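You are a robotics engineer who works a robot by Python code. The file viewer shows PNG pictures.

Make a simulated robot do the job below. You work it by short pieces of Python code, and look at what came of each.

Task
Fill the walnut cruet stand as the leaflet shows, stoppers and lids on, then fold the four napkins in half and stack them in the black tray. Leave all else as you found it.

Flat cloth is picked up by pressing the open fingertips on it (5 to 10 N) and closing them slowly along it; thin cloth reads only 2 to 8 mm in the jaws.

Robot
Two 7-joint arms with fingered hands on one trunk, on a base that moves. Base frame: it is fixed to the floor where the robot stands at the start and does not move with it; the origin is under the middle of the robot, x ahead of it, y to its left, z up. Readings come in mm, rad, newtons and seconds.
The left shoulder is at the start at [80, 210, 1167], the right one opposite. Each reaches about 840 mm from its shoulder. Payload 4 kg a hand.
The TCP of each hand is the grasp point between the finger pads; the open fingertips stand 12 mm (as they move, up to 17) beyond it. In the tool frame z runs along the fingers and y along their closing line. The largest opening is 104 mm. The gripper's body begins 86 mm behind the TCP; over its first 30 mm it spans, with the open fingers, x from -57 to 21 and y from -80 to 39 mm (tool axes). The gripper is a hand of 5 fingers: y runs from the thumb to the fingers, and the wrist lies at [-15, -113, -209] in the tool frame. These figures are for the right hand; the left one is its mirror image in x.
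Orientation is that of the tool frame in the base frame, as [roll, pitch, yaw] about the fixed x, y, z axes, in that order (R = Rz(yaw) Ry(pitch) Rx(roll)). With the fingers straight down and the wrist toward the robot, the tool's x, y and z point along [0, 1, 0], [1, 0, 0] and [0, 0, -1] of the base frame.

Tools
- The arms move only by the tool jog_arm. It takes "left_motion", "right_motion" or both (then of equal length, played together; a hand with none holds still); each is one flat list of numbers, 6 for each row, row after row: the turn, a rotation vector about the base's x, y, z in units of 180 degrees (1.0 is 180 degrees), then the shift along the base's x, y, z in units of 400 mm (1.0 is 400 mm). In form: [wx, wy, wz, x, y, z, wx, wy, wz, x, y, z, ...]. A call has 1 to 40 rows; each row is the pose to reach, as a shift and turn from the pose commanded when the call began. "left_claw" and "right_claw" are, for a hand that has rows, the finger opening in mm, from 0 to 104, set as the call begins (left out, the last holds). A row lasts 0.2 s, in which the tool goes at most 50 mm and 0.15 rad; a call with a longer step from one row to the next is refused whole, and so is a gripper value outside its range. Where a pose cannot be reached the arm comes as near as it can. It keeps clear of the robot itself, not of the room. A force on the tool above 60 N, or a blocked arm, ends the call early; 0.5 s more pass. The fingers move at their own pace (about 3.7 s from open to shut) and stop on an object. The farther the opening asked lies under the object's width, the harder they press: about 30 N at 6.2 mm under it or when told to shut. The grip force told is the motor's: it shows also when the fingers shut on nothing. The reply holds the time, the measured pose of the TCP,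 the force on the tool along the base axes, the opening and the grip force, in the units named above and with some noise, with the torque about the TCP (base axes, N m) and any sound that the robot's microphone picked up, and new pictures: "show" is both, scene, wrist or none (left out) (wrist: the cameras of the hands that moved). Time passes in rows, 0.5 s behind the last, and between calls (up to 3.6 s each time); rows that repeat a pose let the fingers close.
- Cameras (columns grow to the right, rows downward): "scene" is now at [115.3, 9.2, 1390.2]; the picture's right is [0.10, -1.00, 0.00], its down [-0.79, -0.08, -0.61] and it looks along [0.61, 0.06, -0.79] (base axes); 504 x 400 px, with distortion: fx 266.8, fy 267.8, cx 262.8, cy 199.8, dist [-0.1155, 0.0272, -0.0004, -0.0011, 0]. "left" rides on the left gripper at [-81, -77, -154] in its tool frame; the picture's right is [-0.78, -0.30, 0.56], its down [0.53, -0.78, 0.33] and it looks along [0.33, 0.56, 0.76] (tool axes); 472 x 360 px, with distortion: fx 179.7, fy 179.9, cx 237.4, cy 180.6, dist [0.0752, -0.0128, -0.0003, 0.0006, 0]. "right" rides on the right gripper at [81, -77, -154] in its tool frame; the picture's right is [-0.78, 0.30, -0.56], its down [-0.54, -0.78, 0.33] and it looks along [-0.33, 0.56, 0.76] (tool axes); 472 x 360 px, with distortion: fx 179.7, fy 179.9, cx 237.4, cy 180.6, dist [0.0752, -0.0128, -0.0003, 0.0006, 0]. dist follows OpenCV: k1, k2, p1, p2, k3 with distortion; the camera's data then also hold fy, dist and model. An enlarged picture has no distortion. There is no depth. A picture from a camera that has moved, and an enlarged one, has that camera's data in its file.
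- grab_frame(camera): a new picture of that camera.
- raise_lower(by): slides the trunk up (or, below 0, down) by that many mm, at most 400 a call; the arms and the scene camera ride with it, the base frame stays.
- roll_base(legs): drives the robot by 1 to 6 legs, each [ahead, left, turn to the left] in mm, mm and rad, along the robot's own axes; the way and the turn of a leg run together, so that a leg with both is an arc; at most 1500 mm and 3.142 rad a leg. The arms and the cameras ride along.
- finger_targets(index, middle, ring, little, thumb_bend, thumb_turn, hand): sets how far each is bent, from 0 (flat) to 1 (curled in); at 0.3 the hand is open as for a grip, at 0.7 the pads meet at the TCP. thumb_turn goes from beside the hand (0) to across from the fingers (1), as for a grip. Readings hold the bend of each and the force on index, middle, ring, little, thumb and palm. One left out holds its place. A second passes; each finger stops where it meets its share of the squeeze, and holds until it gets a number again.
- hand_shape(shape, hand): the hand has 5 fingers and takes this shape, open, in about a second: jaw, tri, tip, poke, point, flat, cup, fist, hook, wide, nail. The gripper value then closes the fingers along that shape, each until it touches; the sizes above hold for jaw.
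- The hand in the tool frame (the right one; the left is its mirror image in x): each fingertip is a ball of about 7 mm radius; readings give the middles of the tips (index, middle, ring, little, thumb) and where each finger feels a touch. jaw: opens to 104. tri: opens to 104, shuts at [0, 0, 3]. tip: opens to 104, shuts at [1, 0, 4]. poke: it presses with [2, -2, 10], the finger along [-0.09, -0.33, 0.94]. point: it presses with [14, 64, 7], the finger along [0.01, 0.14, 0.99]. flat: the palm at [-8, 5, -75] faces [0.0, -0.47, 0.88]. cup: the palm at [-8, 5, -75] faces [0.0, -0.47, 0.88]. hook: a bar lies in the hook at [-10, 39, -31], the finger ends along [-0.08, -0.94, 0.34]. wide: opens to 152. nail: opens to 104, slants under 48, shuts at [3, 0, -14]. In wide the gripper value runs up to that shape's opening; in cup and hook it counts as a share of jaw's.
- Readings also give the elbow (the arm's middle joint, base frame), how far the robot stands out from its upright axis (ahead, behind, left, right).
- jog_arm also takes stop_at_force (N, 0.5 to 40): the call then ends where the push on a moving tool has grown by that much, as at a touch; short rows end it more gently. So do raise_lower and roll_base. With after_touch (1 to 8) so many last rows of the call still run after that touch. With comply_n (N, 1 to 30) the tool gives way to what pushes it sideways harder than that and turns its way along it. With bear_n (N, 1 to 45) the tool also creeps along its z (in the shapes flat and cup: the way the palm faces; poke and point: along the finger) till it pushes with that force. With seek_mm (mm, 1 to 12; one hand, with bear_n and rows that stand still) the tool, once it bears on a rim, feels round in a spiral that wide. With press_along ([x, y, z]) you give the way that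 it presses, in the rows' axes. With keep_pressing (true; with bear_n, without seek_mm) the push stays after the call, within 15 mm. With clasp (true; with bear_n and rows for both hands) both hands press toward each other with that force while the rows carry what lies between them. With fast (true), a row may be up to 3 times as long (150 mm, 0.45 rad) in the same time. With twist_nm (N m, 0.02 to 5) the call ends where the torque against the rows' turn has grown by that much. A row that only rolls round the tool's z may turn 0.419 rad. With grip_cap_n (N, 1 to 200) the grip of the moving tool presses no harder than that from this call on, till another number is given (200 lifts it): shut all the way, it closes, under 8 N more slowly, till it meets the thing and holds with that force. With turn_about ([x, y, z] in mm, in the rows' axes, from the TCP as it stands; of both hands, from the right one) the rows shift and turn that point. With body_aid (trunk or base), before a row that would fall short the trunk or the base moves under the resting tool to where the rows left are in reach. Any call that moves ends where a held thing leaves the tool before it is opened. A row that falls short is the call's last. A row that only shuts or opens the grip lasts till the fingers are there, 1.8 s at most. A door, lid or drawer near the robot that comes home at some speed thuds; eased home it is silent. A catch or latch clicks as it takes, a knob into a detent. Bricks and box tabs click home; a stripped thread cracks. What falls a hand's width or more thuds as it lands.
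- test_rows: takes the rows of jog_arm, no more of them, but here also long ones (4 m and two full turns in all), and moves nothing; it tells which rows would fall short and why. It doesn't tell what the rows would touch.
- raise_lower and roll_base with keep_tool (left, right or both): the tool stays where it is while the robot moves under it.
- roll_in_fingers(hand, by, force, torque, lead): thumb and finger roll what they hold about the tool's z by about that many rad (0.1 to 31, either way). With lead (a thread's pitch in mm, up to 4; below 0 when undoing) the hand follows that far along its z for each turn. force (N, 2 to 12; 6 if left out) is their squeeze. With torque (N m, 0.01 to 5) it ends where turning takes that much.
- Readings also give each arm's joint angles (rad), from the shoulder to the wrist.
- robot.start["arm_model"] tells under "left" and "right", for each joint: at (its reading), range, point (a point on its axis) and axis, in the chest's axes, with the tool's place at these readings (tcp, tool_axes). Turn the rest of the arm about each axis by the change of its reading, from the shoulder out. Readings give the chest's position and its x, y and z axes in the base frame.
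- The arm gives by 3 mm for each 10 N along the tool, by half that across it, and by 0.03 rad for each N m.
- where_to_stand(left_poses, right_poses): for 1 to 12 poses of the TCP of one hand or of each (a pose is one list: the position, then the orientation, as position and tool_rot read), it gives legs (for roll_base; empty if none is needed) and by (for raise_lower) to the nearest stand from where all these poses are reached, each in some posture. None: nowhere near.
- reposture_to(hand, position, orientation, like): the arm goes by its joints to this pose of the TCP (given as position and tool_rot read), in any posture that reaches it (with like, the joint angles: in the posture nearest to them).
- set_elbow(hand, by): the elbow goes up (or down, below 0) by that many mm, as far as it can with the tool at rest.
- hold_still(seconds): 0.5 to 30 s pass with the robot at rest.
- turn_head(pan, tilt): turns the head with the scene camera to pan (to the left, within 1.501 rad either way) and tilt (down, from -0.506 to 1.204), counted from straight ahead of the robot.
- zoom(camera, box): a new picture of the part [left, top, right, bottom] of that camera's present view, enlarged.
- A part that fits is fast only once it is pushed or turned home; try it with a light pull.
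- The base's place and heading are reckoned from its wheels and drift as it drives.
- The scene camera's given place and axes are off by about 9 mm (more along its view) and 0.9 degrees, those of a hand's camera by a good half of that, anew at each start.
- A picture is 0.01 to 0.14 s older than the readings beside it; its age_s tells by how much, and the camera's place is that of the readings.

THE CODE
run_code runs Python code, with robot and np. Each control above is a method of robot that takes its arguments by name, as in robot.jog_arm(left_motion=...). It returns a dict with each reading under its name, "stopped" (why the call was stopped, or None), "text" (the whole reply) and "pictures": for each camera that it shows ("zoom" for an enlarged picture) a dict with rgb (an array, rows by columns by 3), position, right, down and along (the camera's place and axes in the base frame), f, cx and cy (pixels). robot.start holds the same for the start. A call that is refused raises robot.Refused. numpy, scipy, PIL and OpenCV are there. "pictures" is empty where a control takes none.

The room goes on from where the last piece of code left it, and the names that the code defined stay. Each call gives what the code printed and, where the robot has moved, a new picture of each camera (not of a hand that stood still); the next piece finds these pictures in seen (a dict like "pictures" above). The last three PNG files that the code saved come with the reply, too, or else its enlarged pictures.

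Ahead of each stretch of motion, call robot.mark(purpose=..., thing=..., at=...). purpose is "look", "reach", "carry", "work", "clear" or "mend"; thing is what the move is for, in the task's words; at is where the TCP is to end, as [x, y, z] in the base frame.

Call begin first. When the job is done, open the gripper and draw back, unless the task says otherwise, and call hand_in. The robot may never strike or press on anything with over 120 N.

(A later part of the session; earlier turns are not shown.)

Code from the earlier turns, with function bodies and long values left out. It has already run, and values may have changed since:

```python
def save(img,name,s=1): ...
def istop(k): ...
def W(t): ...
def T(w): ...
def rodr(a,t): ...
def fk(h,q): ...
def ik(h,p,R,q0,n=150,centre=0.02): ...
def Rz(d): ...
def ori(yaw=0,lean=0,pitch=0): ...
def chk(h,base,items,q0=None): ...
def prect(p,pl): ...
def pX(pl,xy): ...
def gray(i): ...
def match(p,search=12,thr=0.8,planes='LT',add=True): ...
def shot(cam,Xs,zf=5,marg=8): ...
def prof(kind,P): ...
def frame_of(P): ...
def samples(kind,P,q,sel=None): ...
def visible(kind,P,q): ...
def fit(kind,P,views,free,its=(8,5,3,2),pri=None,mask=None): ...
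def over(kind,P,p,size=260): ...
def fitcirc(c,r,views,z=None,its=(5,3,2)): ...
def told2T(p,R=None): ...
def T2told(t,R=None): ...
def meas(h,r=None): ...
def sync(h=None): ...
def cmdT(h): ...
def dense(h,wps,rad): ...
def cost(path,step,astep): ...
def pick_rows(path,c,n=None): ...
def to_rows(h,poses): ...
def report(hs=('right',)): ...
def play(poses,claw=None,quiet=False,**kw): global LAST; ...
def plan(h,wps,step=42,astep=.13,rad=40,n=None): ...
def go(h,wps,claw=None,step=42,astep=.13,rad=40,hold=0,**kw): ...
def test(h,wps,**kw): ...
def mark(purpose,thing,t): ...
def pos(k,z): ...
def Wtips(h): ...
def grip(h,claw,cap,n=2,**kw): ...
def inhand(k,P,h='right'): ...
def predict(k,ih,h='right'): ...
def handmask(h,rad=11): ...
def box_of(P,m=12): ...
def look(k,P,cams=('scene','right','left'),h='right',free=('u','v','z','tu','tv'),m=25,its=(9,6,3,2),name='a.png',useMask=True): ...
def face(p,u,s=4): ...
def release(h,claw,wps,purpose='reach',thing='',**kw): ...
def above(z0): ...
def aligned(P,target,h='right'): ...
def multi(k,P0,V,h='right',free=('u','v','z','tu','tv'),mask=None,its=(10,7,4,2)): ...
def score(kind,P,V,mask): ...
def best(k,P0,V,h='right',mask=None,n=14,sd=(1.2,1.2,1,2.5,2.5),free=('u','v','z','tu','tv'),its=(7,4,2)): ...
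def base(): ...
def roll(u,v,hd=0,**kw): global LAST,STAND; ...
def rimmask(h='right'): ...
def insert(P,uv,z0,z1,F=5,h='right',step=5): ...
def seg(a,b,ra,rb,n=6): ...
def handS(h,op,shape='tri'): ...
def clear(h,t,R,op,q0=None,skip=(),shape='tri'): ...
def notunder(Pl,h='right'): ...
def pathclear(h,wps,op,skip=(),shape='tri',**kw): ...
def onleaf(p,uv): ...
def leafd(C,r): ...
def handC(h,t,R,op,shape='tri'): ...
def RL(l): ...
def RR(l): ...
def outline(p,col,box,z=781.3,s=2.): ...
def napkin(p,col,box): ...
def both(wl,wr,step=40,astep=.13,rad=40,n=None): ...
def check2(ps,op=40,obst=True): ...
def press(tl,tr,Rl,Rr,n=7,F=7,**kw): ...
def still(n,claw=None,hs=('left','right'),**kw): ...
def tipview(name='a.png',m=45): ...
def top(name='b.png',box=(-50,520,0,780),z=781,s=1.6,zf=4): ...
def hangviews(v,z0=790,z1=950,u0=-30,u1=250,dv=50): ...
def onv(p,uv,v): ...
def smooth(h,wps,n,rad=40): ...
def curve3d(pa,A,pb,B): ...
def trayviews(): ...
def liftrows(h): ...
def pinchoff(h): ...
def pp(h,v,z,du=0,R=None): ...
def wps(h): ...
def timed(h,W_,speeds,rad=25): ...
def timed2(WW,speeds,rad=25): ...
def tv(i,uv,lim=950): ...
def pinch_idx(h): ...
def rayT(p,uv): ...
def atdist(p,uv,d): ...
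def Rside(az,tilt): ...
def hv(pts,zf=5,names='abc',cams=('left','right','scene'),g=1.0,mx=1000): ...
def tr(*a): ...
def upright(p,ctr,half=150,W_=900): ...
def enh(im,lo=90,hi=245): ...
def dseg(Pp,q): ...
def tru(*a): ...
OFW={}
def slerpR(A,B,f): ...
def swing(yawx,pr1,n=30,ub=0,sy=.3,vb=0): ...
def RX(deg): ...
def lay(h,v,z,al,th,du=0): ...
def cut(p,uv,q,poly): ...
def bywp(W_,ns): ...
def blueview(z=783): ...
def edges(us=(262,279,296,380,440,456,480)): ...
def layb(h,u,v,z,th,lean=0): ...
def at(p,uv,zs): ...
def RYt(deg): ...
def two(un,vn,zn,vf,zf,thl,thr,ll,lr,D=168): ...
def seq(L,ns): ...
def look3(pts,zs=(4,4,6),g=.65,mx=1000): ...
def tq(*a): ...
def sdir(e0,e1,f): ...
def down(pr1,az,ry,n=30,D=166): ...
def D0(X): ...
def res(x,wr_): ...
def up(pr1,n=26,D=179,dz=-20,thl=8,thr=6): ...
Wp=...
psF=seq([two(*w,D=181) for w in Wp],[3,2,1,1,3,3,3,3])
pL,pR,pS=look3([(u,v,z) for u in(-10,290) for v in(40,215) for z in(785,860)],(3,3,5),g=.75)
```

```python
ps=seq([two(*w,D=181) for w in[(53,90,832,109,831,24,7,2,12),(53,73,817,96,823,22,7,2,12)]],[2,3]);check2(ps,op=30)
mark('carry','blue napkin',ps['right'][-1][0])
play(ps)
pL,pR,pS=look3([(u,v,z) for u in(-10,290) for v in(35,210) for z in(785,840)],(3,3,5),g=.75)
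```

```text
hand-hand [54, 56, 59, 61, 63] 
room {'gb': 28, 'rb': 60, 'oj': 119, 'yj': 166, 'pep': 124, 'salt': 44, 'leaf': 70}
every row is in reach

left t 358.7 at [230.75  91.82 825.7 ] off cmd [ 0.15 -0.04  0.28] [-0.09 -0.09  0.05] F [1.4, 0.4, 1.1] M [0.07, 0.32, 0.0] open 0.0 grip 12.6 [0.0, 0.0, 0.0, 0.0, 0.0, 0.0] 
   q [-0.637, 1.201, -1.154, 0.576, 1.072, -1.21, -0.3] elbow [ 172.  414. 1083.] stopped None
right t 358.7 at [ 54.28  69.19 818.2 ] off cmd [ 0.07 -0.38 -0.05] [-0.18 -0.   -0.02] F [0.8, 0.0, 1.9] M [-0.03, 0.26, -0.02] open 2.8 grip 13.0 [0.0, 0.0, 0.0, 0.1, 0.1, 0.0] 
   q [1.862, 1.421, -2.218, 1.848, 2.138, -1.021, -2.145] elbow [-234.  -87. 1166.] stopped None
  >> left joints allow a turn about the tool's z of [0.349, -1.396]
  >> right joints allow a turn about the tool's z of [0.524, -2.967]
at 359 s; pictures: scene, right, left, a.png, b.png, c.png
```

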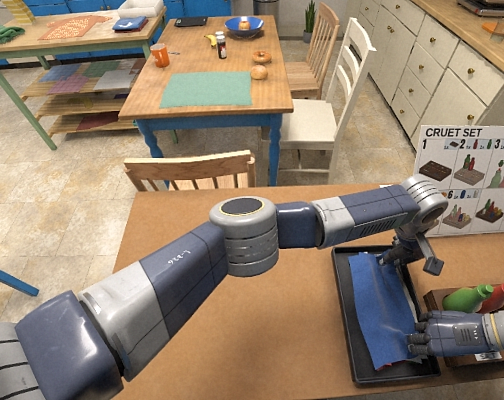

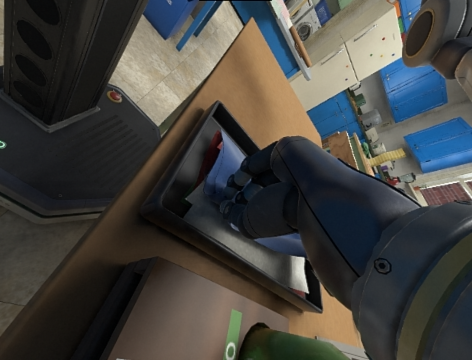

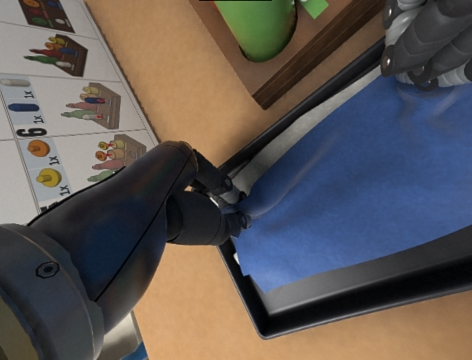

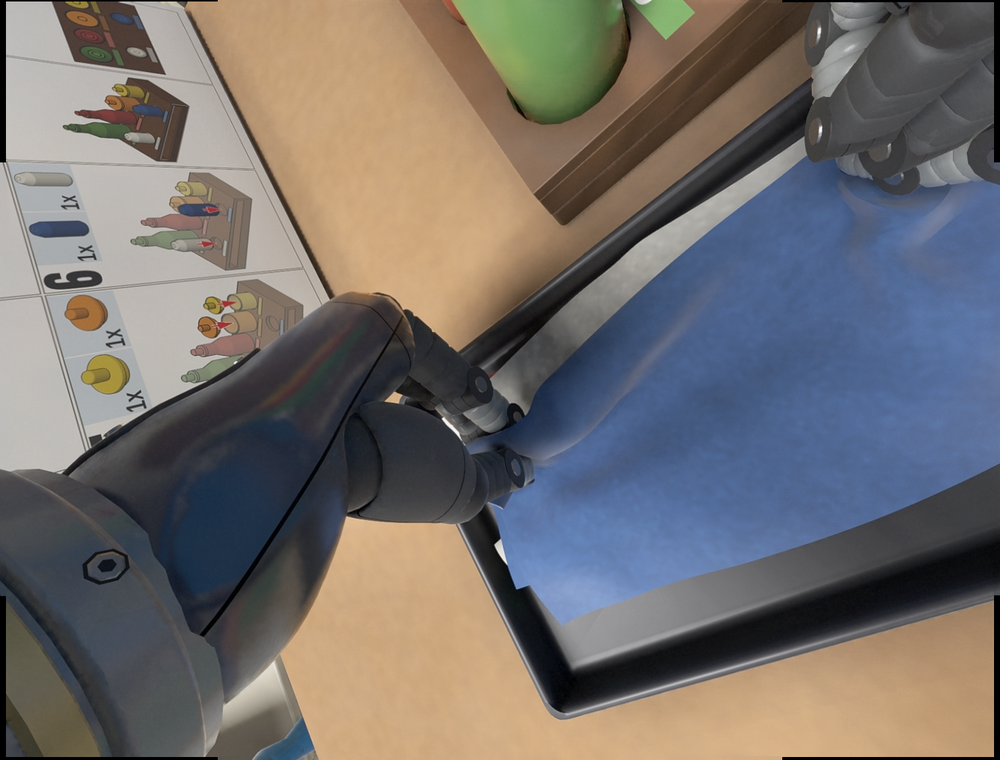

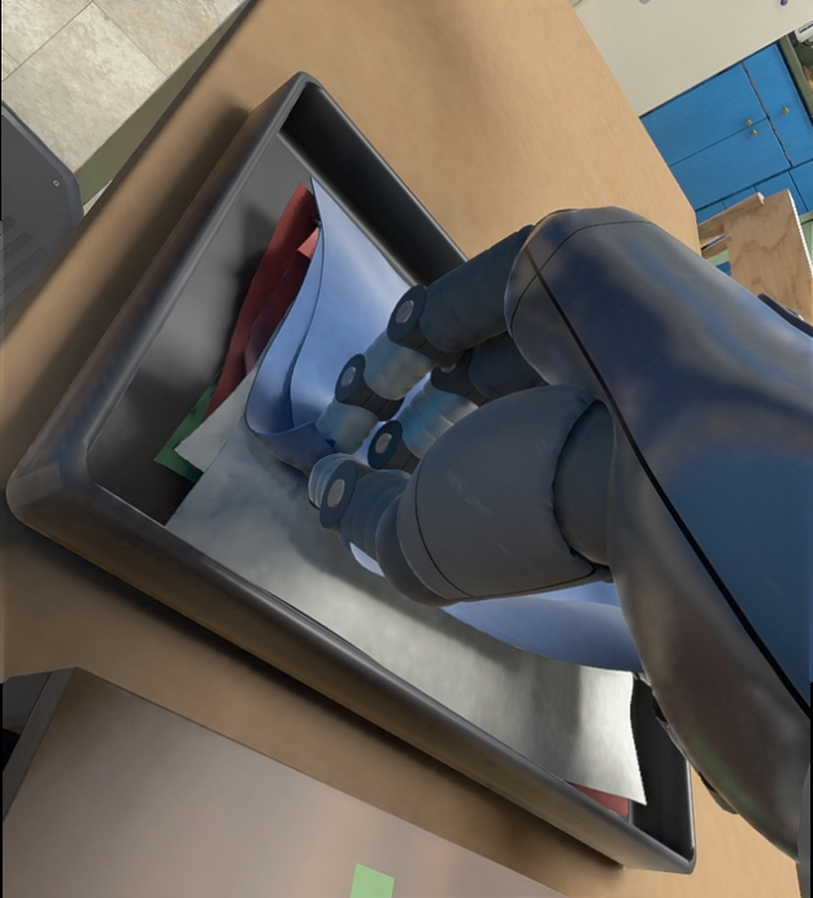

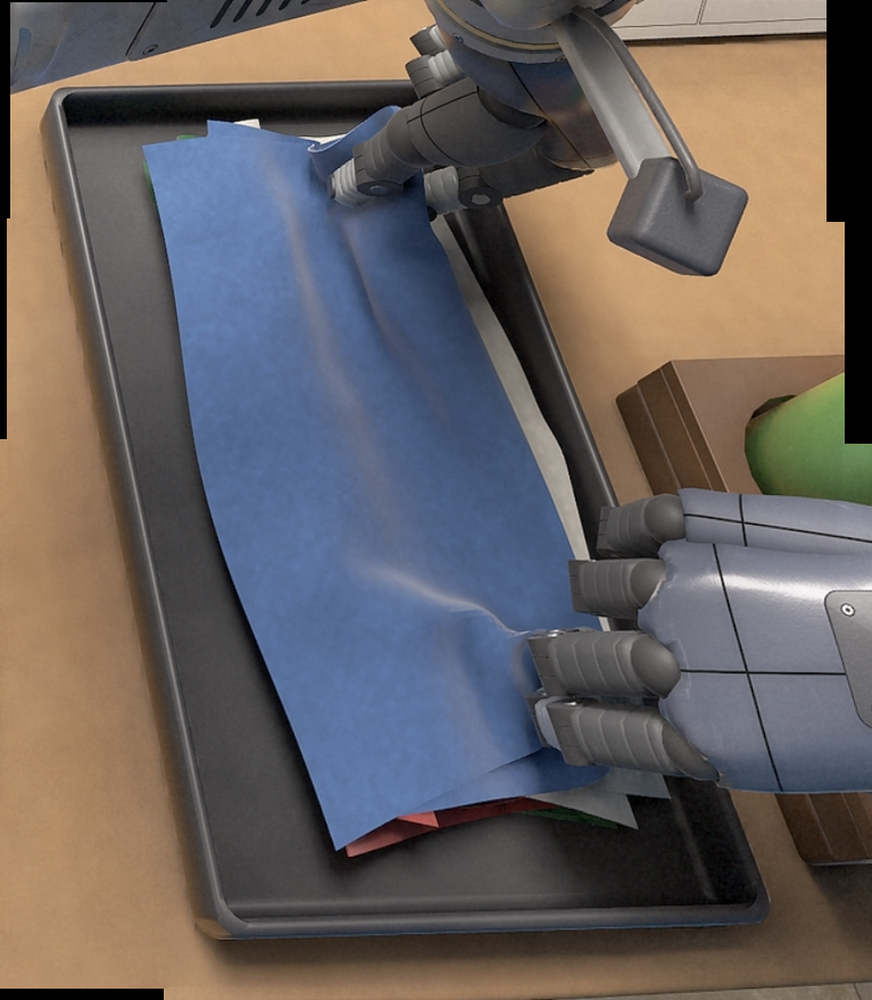

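```python
p1_=shot('right',[(u,v,z) for u in(0,70) for v in(100,190) for z in(785,825)],6,3);U_1=upright(p1_,(25,145,803),45);save(255*(U_1[0]/255.)**.7,'b.png')
p2_=shot('scene',[(u,v,z) for u in(-5,60) for v in(100,195) for z in(785,825)],6,3);U_2=upright(p2_,(20,150,803),45)
p3_=shot('scene',[(u,v,z) for u in(200,290) for v in(100,195) for z in(785,825)],6,3);U_3=upright(p3_,(250,155,803),45);save(255*(np.hstack([U_2[0],U_3[0]])/255.)**.7,'c.png',.8)
p4_=shot('left',[(u,v,z) for u in(200,290) for v in(110,195) for z in(785,825)],6,3);U_4=upright(p4_,(250,155,803),45);save(255*(U_4[0]/255.)**.7,'a.png')
print('far top',tq((pL,(562,624)),(pS,(143,145))),'far bottom',tq((pL,(517,590)),(pS,(208,121))))
print('near top',tq((pR,(310,175)),(pS,(336,850))))
```

```text
far top (array([260.2, 173. , 804.2]), [0.2, 0.2]) far bottom (array([264.4, 147.6, 817.7]), [0.3, 0.3])
near top (array([  9. , 168. , 807.3]), [0.0, 0.0])
at 359 s; pictures: b.png, c.png, a.png
```

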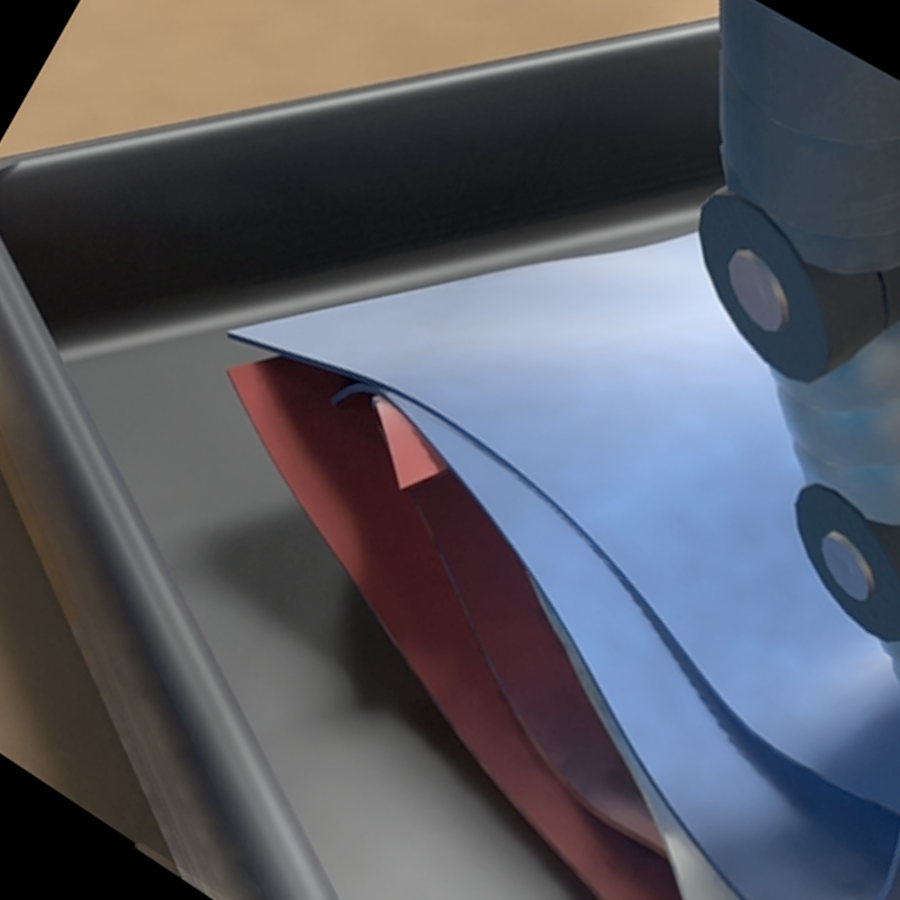

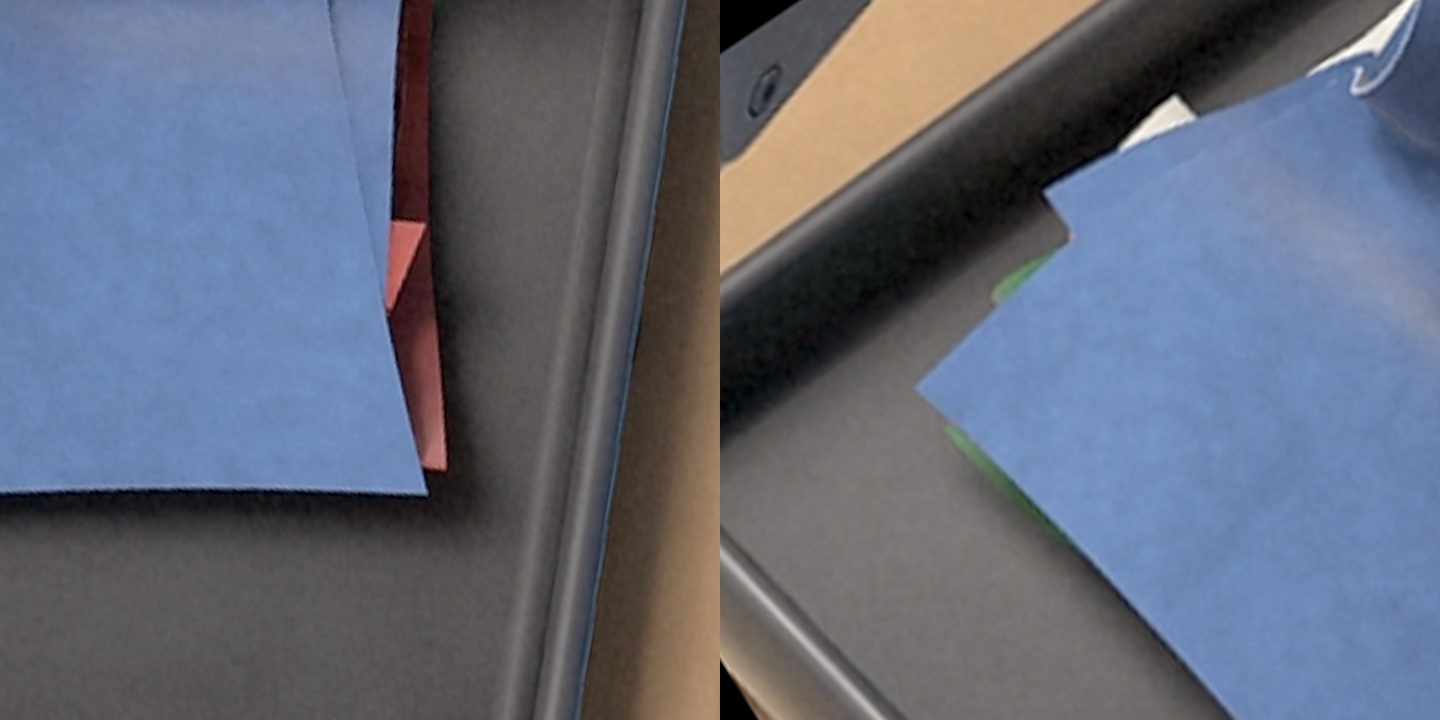

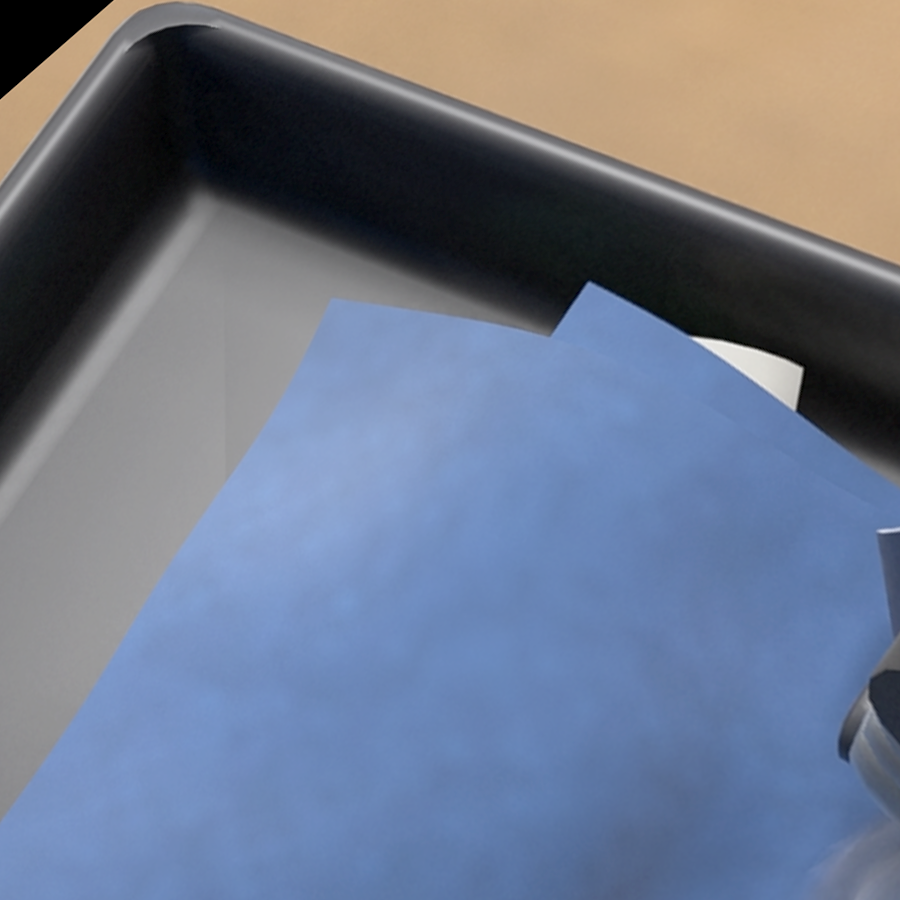

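```python
sync()
ps=seq([two(*w,D=181) for w in[(53,95,824,114,828,22,7,2,12),(53,130,846,142,842,22,8,1,11),(53,170,880,176,866,18,8,0,8),(53,205,930,205,910,8,4,0,4),(53,212,952,212,932,0,0,0,2)]],[2,3,3,3,2]);check2(ps,op=0)
mark('mend','blue napkin',ps['right'][-1][0])
play(ps)
pL,pR,pS=look3([(u,v,z) for u in(-10,290) for v in(35,230) for z in(785,860)],(3,3,5),g=.75)
```

```text
hand-hand [62, 61, 60, 58, 56, 54, 52, 50, 49, 47, 46, 48, 50] 
room {'gb': 33, 'rb': 68, 'oj': 128, 'yj': 176, 'pep': 134, 'salt': 53, 'leaf': 76}
right hand would fall short: row 13 (row 13: the arm would meet the robot's body; short by 6.0 mm and 0.017 rad; another posture of the arm reaches the last pose; with body_aid the robot looks for a place from which the rows are in reach)

left t 361.8 at [231.7  208.78 935.8 ] off cmd [ 0.51 -0.3  -0.05] [-0.09  0.23  0.17] F [0.8, 0.6, 1.0] M [0.04, -0.03, -0.03] open 0.0 grip 12.2 [0.0, 0.1, 0.0, 0.1, 0.1, 0.1] 
   q [0.068, 0.979, -1.11, 1.573, 1.052, -1.312, -0.187] elbow [ 206.  596. 1024.] stopped None
right t 361.8 at [ 54.13 207.42 947.6 ] off cmd [-0.34 -1.33 -5.83] [ 1.12 -0.52 -0.04] F [-0.6, -0.6, 0.4] M [0.01, 0.0, -0.14] open 2.8 grip 13.5 [0.0, 0.0, 0.1, 0.0, 0.1, 0.0] 
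   q [1.487, 1.815, -1.934, 2.395, 2.149, -0.754, -1.248] elbow [-130. -109. 1278.] stopped None
  >> right hand out of reach, approached as far as the arm can row 13 (row 13: the arm would meet the robot's body; short by 6.0 mm and 0.017 rad)
  >> left joints allow a turn about the tool's z of [2.443, -3.316]
  >> right joints allow a turn about the tool's z of [0.0, -3.491]
at 363 s; pictures: scene, right, left, a.png, b.png, c.png
```

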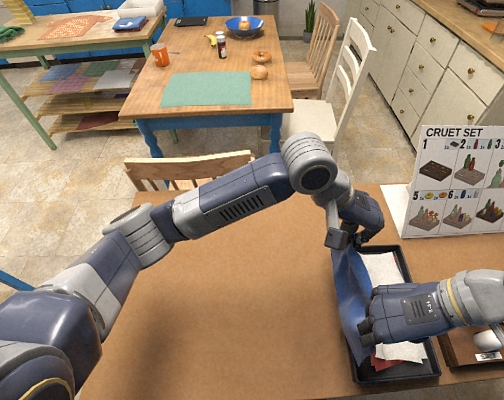

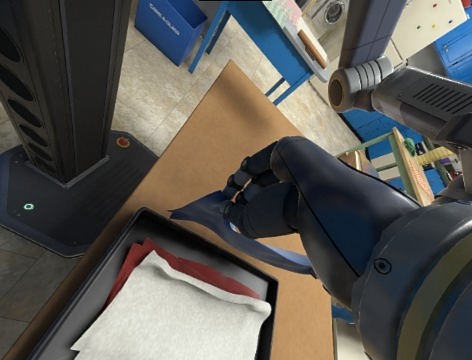

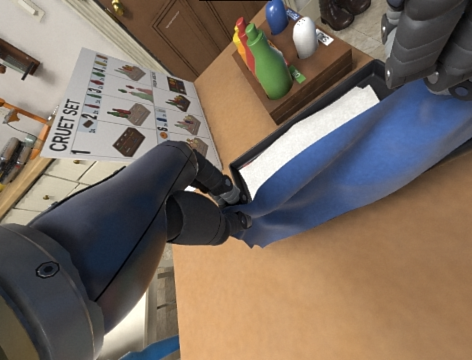

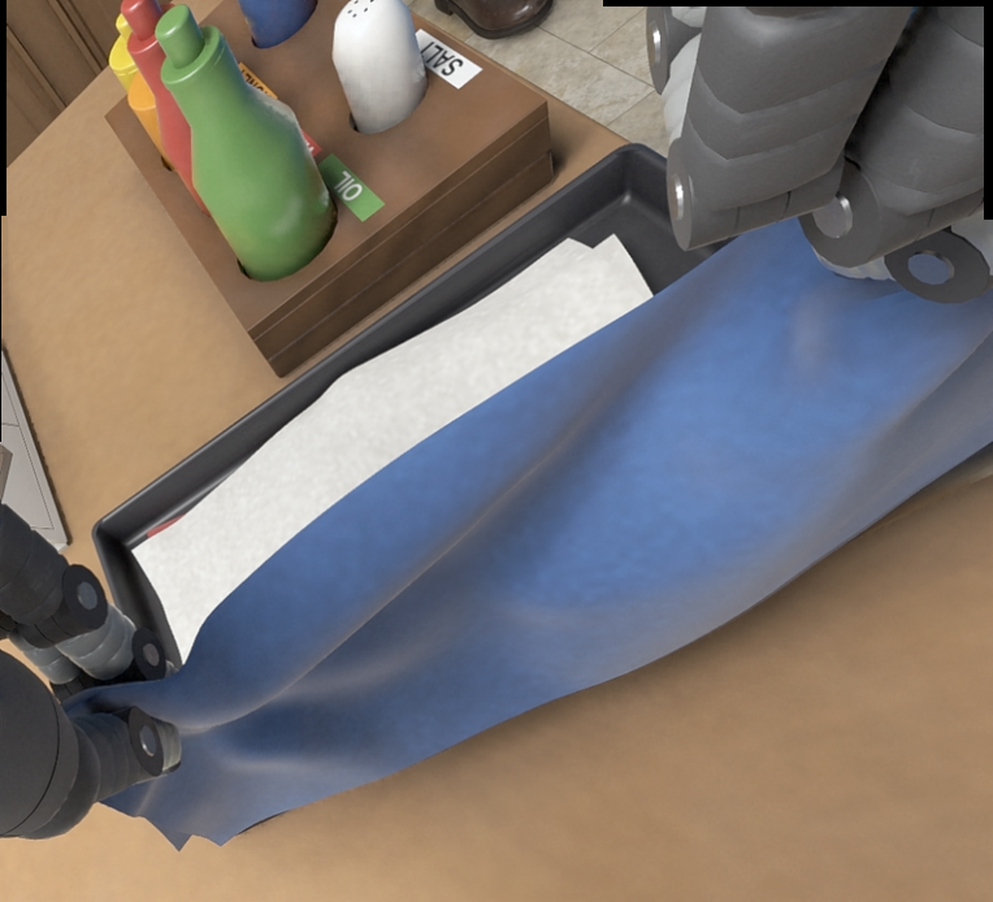

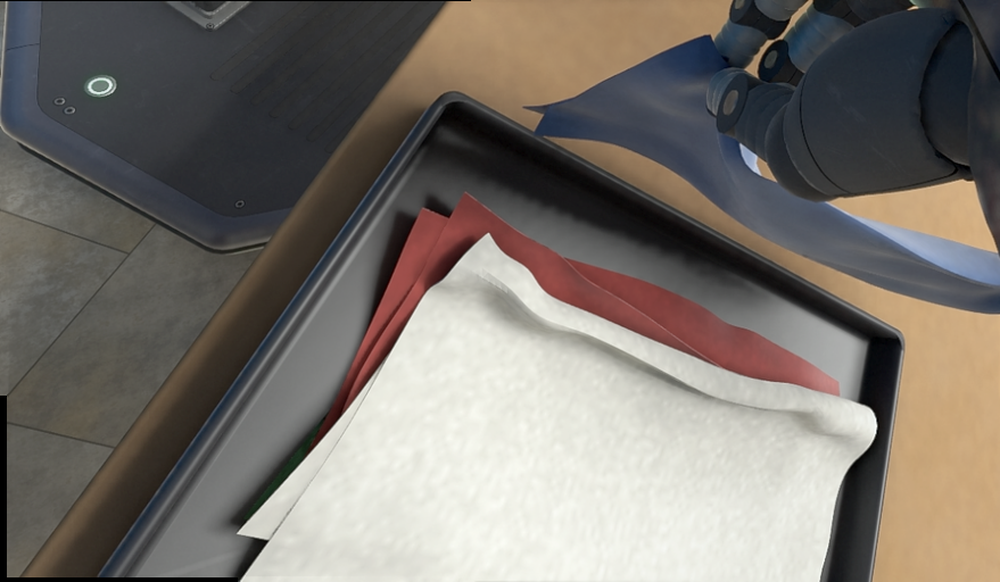

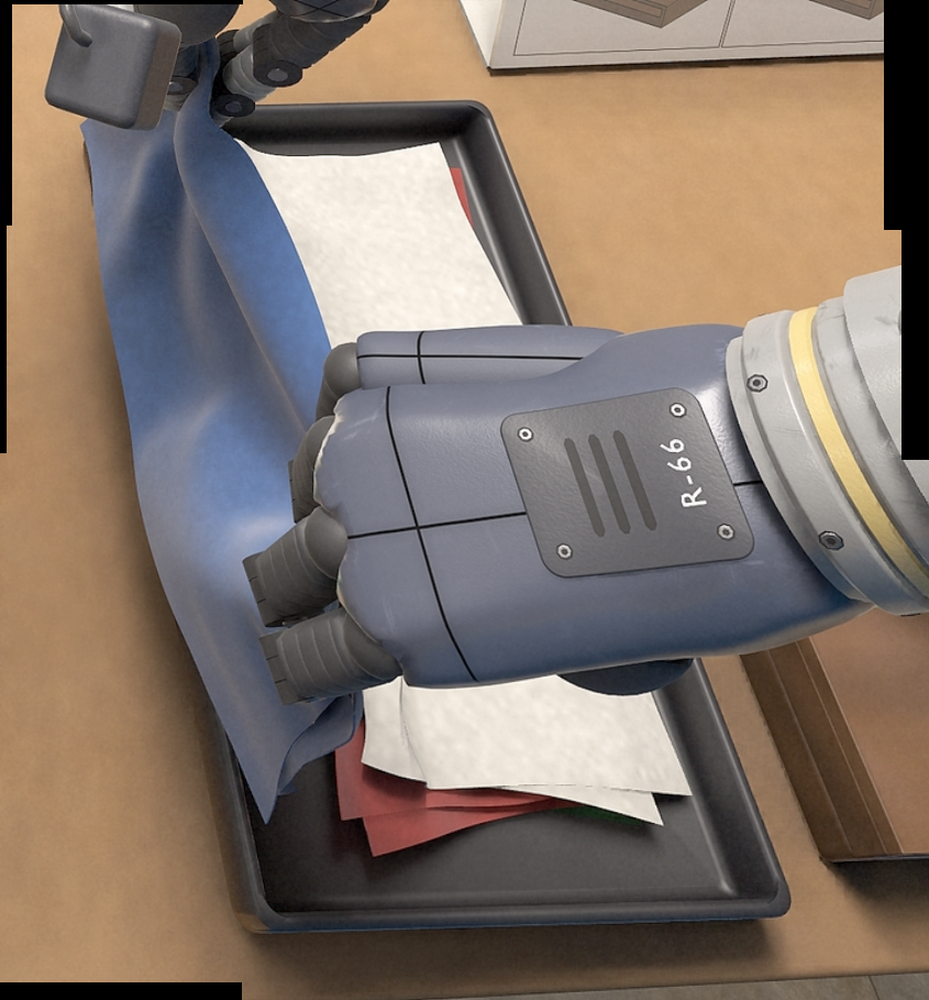

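```python
sync()
Wa=[(55,150,946,146,925,-14,-7,0,2),(55,75,944,68,922,-28,-15,0,2),(55,42,934,36,910,-32,-17,0,2)]
Wb=[(55,32,917,35,890,-32,-16,0,2),(55,31,902,35,874,-32,-16,0,2),(55,42,897,42,869,-32,-16,0,2),(55,68,885,60,862,-32,-17,0,2),(55,108,864,89,849,-33,-18,0,2),(55,138,845,115,839,-35,-21,0,2),(55,153,833,130,833,-38,-25,0,2)]
psG=seq([two(*w,D=181) for w in Wa+Wb],[3,3,3,2,2,1,3,4,3,3]);check2(psG,op=0)
```

```text
hand-hand [56, 57, 58, 62, 65, 68, 69, 71, 73, 77, 82, 82, 83, 79, 76, 74, 71, 68, 66, 64, 61, 60, 59, 57, 57, 56, 56] 
room {'gb': 50, 'rb': 106, 'oj': 160, 'yj': 226, 'pep': 191, 'salt': 69, 'leaf': 96}
every row is in reach
at 363 s; pictures: scene
```

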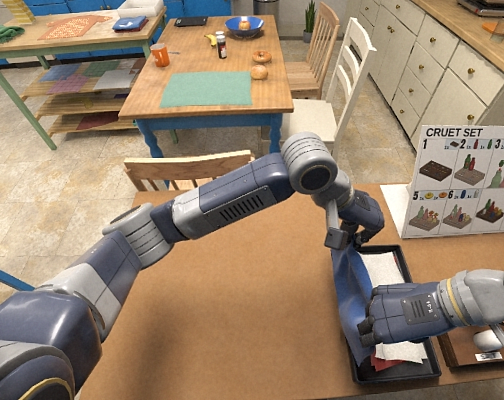

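```python
mark('carry','blue napkin',psG['right'][8][0])
play({h:psG[h][:9] for h in psG})
pL,pR,pS=look3([(u,v,z) for u in(-10,290) for v in(-5,190) for z in(785,900)],(3,3,5),g=.75)
```

```text
left t 365.1 at [232.57  34.94 914.1 ] off cmd [-0.03 -0.62 -0.71] [ 0.28 -0.23  0.17] F [0.5, 0.4, -0.6] M [-0.11, -0.07, -0.18] open 0.0 grip 11.6 [0.1, 0.0, 0.0, 0.0, 0.0, 0.0] 
   q [-0.25, 0.826, -0.979, 1.159, 1.22, -0.562, -0.609] elbow [165. 530. 987.] stopped None
right t 365.1 at [ 56.45  38.61 935.8 ] off cmd [-0.02 -0.7  -0.52] [0.13 0.37 0.08] F [1.5, 1.3, 1.2] M [-0.14, 0.19, 0.14] open 2.7 grip 13.4 [0.0, 0.0, 0.0, 0.0, 0.0, 0.0] 
   q [1.765, 1.773, -1.812, 2.166, 1.97, -1.176, -1.478] elbow [-209.  -92. 1263.] stopped None
  >> left joints allow a turn about the tool's z of [1.396, -2.967]
  >> right joints allow a turn about the tool's z of [0.175, -1.047]
at 366 s; pictures: scene, right, left, a.png, b.png, c.png
```

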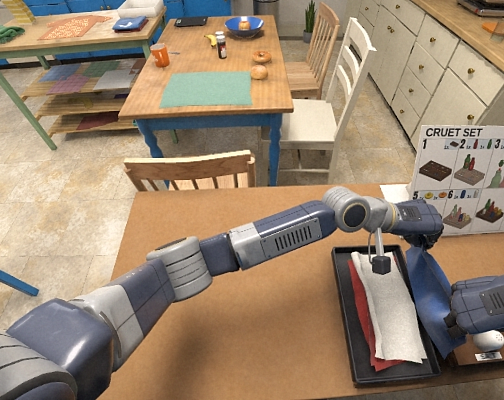

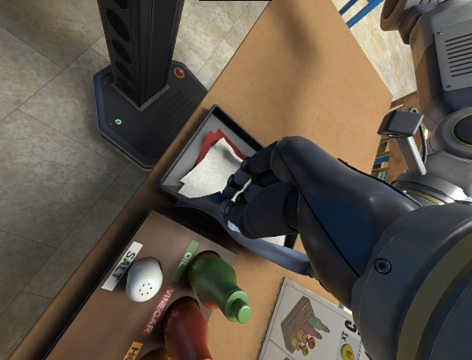

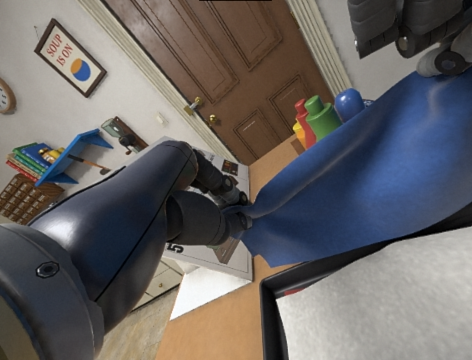

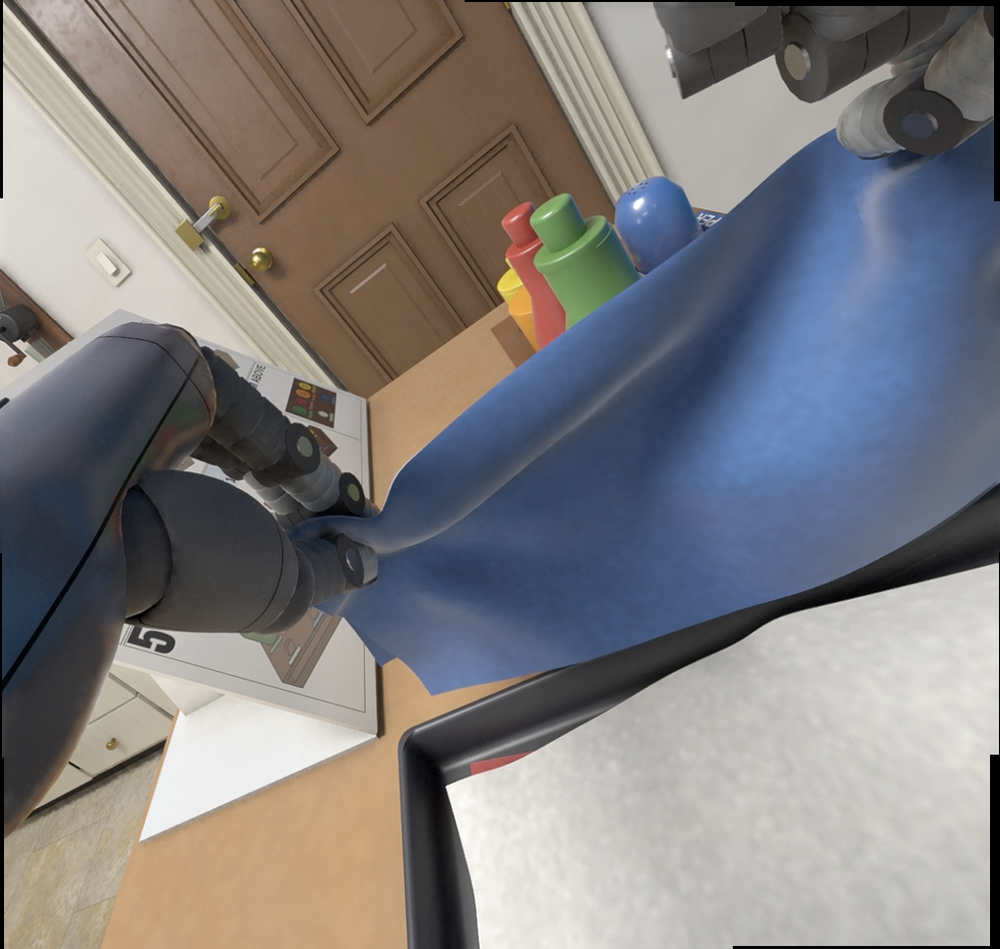

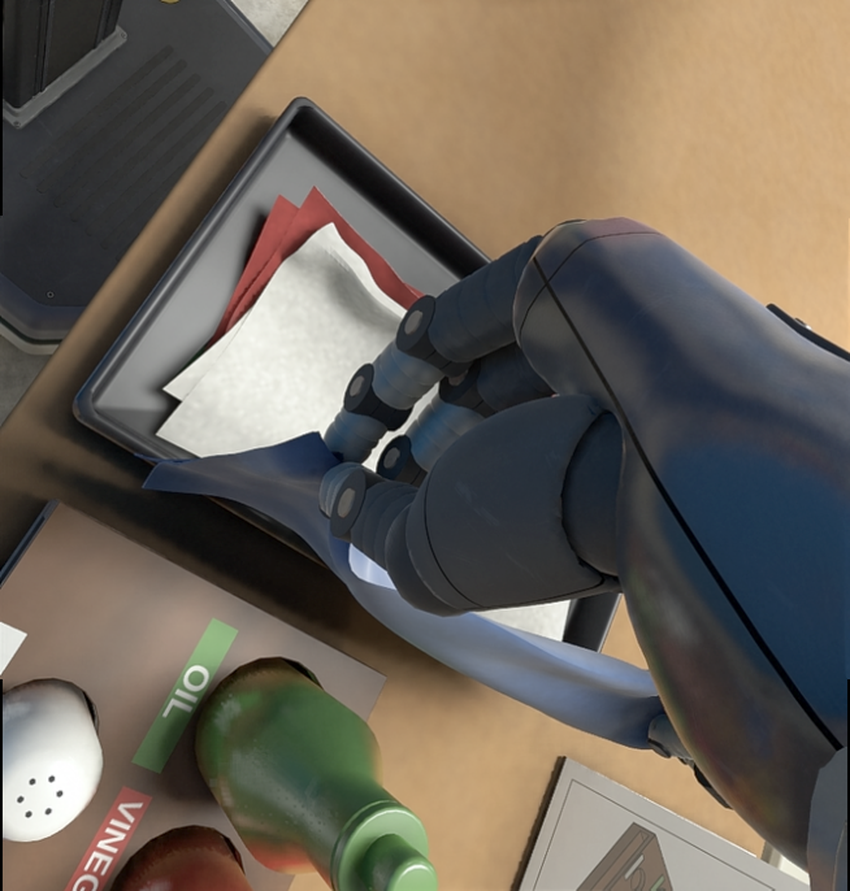

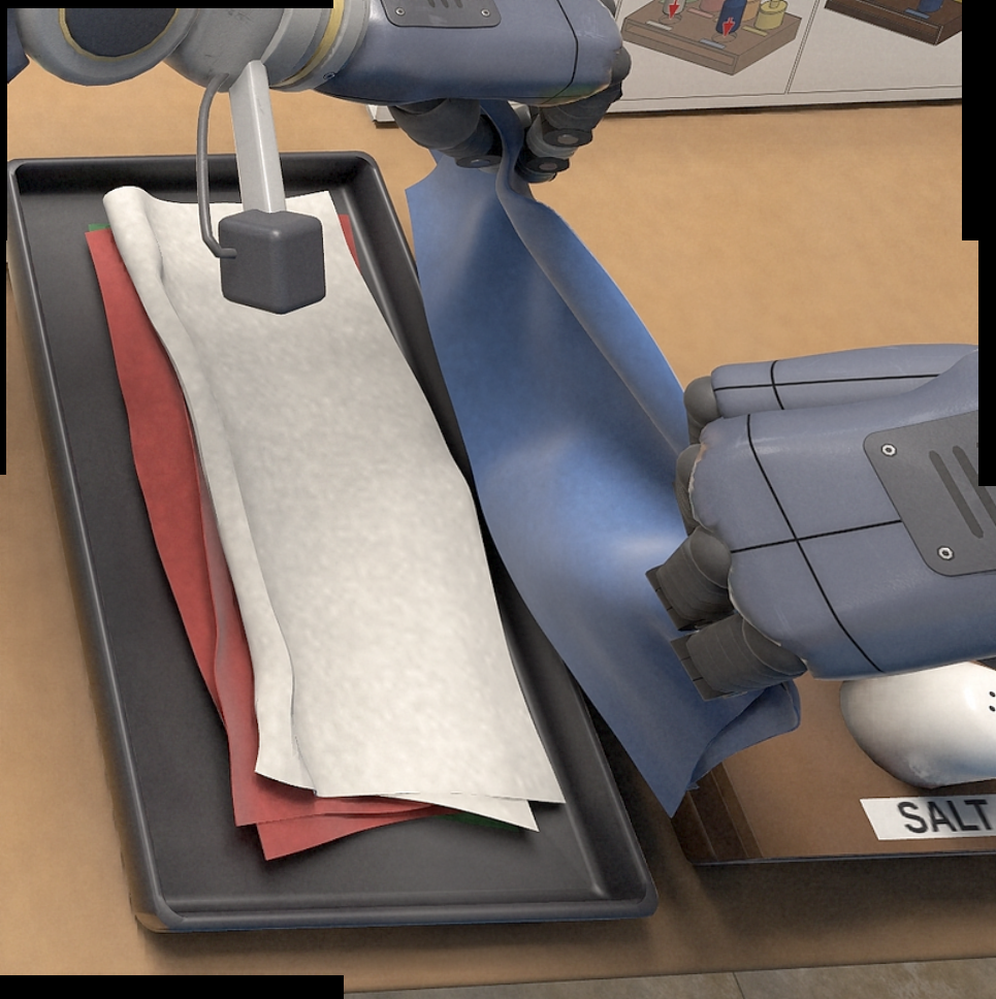

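```python
print('far left',tq((pL,(432,695)),(pS,(405,189))),'far right',tq((pL,(381,666)),(pS,(437,166))))
print('near left',tq((pR,(133,457)),(pS,(670,818))),'near right',tq((pR,(142,488)),(pS,(688,790))))
poly=np.array([(405,189),(415,260),(432,340),(462,440),(485,520),(515,590),(560,660),(620,745),(670,818)],float)/pS['s']
for uv in[(520,678),(620,648),(720,615),(800,595),(900,548),(990,488)]:
    e,X=cut(pL,np.array(uv)/pL['s'],pS,poly);print(uv,round(e,1),X.round())
print('white near crease',tq((pR,(331,222)),(pS,(255,771))),'white far crease',at(pS,(110,195),(815,825)))
print('red near top',tq((pR,(315,186)),(pS,(236,826))),'red near bottom',tq((pR,(278,195)),(pS,(267,860))),'red far bottom',at(pS,(86,232),(798,)))
```

```text
far left (array([258.9,  27.8, 818.4]), [1.0, 1.0]) far right (array([255.9,  34.1, 854.8]), [3.1, 3.1])
near left (array([ 14. ,  27. , 823.4]), [0.4, 0.4]) near right (array([ 22.2,  18.6, 826.9]), [0.8, 0.8])
(520, 678) 0.1 [216.  42. 825.]
(620, 648) 0.1 [177.  52. 832.]
(720, 615) 0.1 [146.  54. 832.]
(800, 595) 0.1 [123.  50. 820.]
(900, 548) 0.0 [ 55. -39. 698.]
(990, 488) 0.0 [ 52.  18. 789.]
white near crease (array([ 33.1, 165.2, 811.2]), [0.4, 0.4]) white far crease [[263.0, 165.0, 815.0], [258.0, 169.0, 825.0]]
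red near top (array([ 17.4, 176.2, 808.6]), [0.4, 0.4]) red near bottom (array([  6.9, 164.9, 799.9]), [0.1, 0.1]) red far bottom [[253.0, 174.0, 798.0]]
at 366 s; pictures: none, as the robot has not moved
```

```python
Wb=[(56,38,912,34,891,-32,-17,0,2),(56,55,906,48,885,-32,-17,0,2),(56,80,892,68,873,-32,-17,0,2),(56,112,868,93,856,-33,-18,0,2),(56,138,848,117,843,-35,-21,0,2)]
ps=seq([two(*w,D=181) for w in Wb],[2,2,2,3,3]);check2(ps,op=0)
mark('carry','blue napkin',ps['right'][-1][0])
play(ps)
pL,pR,pS=look3([(u,v,z) for u in(-10,290) for v in(25,200) for z in(785,850)],(3,3,5),g=.75)
```

```text
hand-hand [74, 75, 73, 72, 70, 67, 65, 64, 62, 61, 60, 59] 
room {'gb': 58, 'rb': 115, 'oj': 169, 'yj': 235, 'pep': 199, 'salt': 80, 'leaf': 102}
every row is in reach

left t 369.0 at [234.01 116.12 848.1 ] off cmd [ 0.   -0.69  0.27] [ 0.19 -0.06  0.22] F [0.2, -0.5, -0.7] M [-0.05, -0.24, -0.11] open 0.0 grip 12.1 [0.1, 0.0, 0.1, 0.0, 0.0, 0.0] 
   q [0.026, 0.534, -1.012, 1.276, 1.415, -0.595, -1.052] elbow [106. 595. 936.] stopped None
right t 369.0 at [ 57.15 135.93 851.  ] off cmd [-0.32  0.46  0.5 ] [ 0.01 -0.02 -0.  ] F [1.6, -0.4, 2.2] M [-0.13, 0.15, 0.01] open 2.7 grip 12.8 [0.0, 0.0, 0.1, 0.0, 0.0, 0.0] 
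   q [1.377, 1.543, -2.185, 2.307, 1.293, -0.92, -0.78] elbow [ -94. -122. 1203.] stopped None
  >> left joints allow a turn about the tool's z of [2.443, -3.84]
  >> right joints allow a turn about the tool's z of [0.873, -3.84]
at 369 s; pictures: scene, right, left, a.png, b.png, c.png
```

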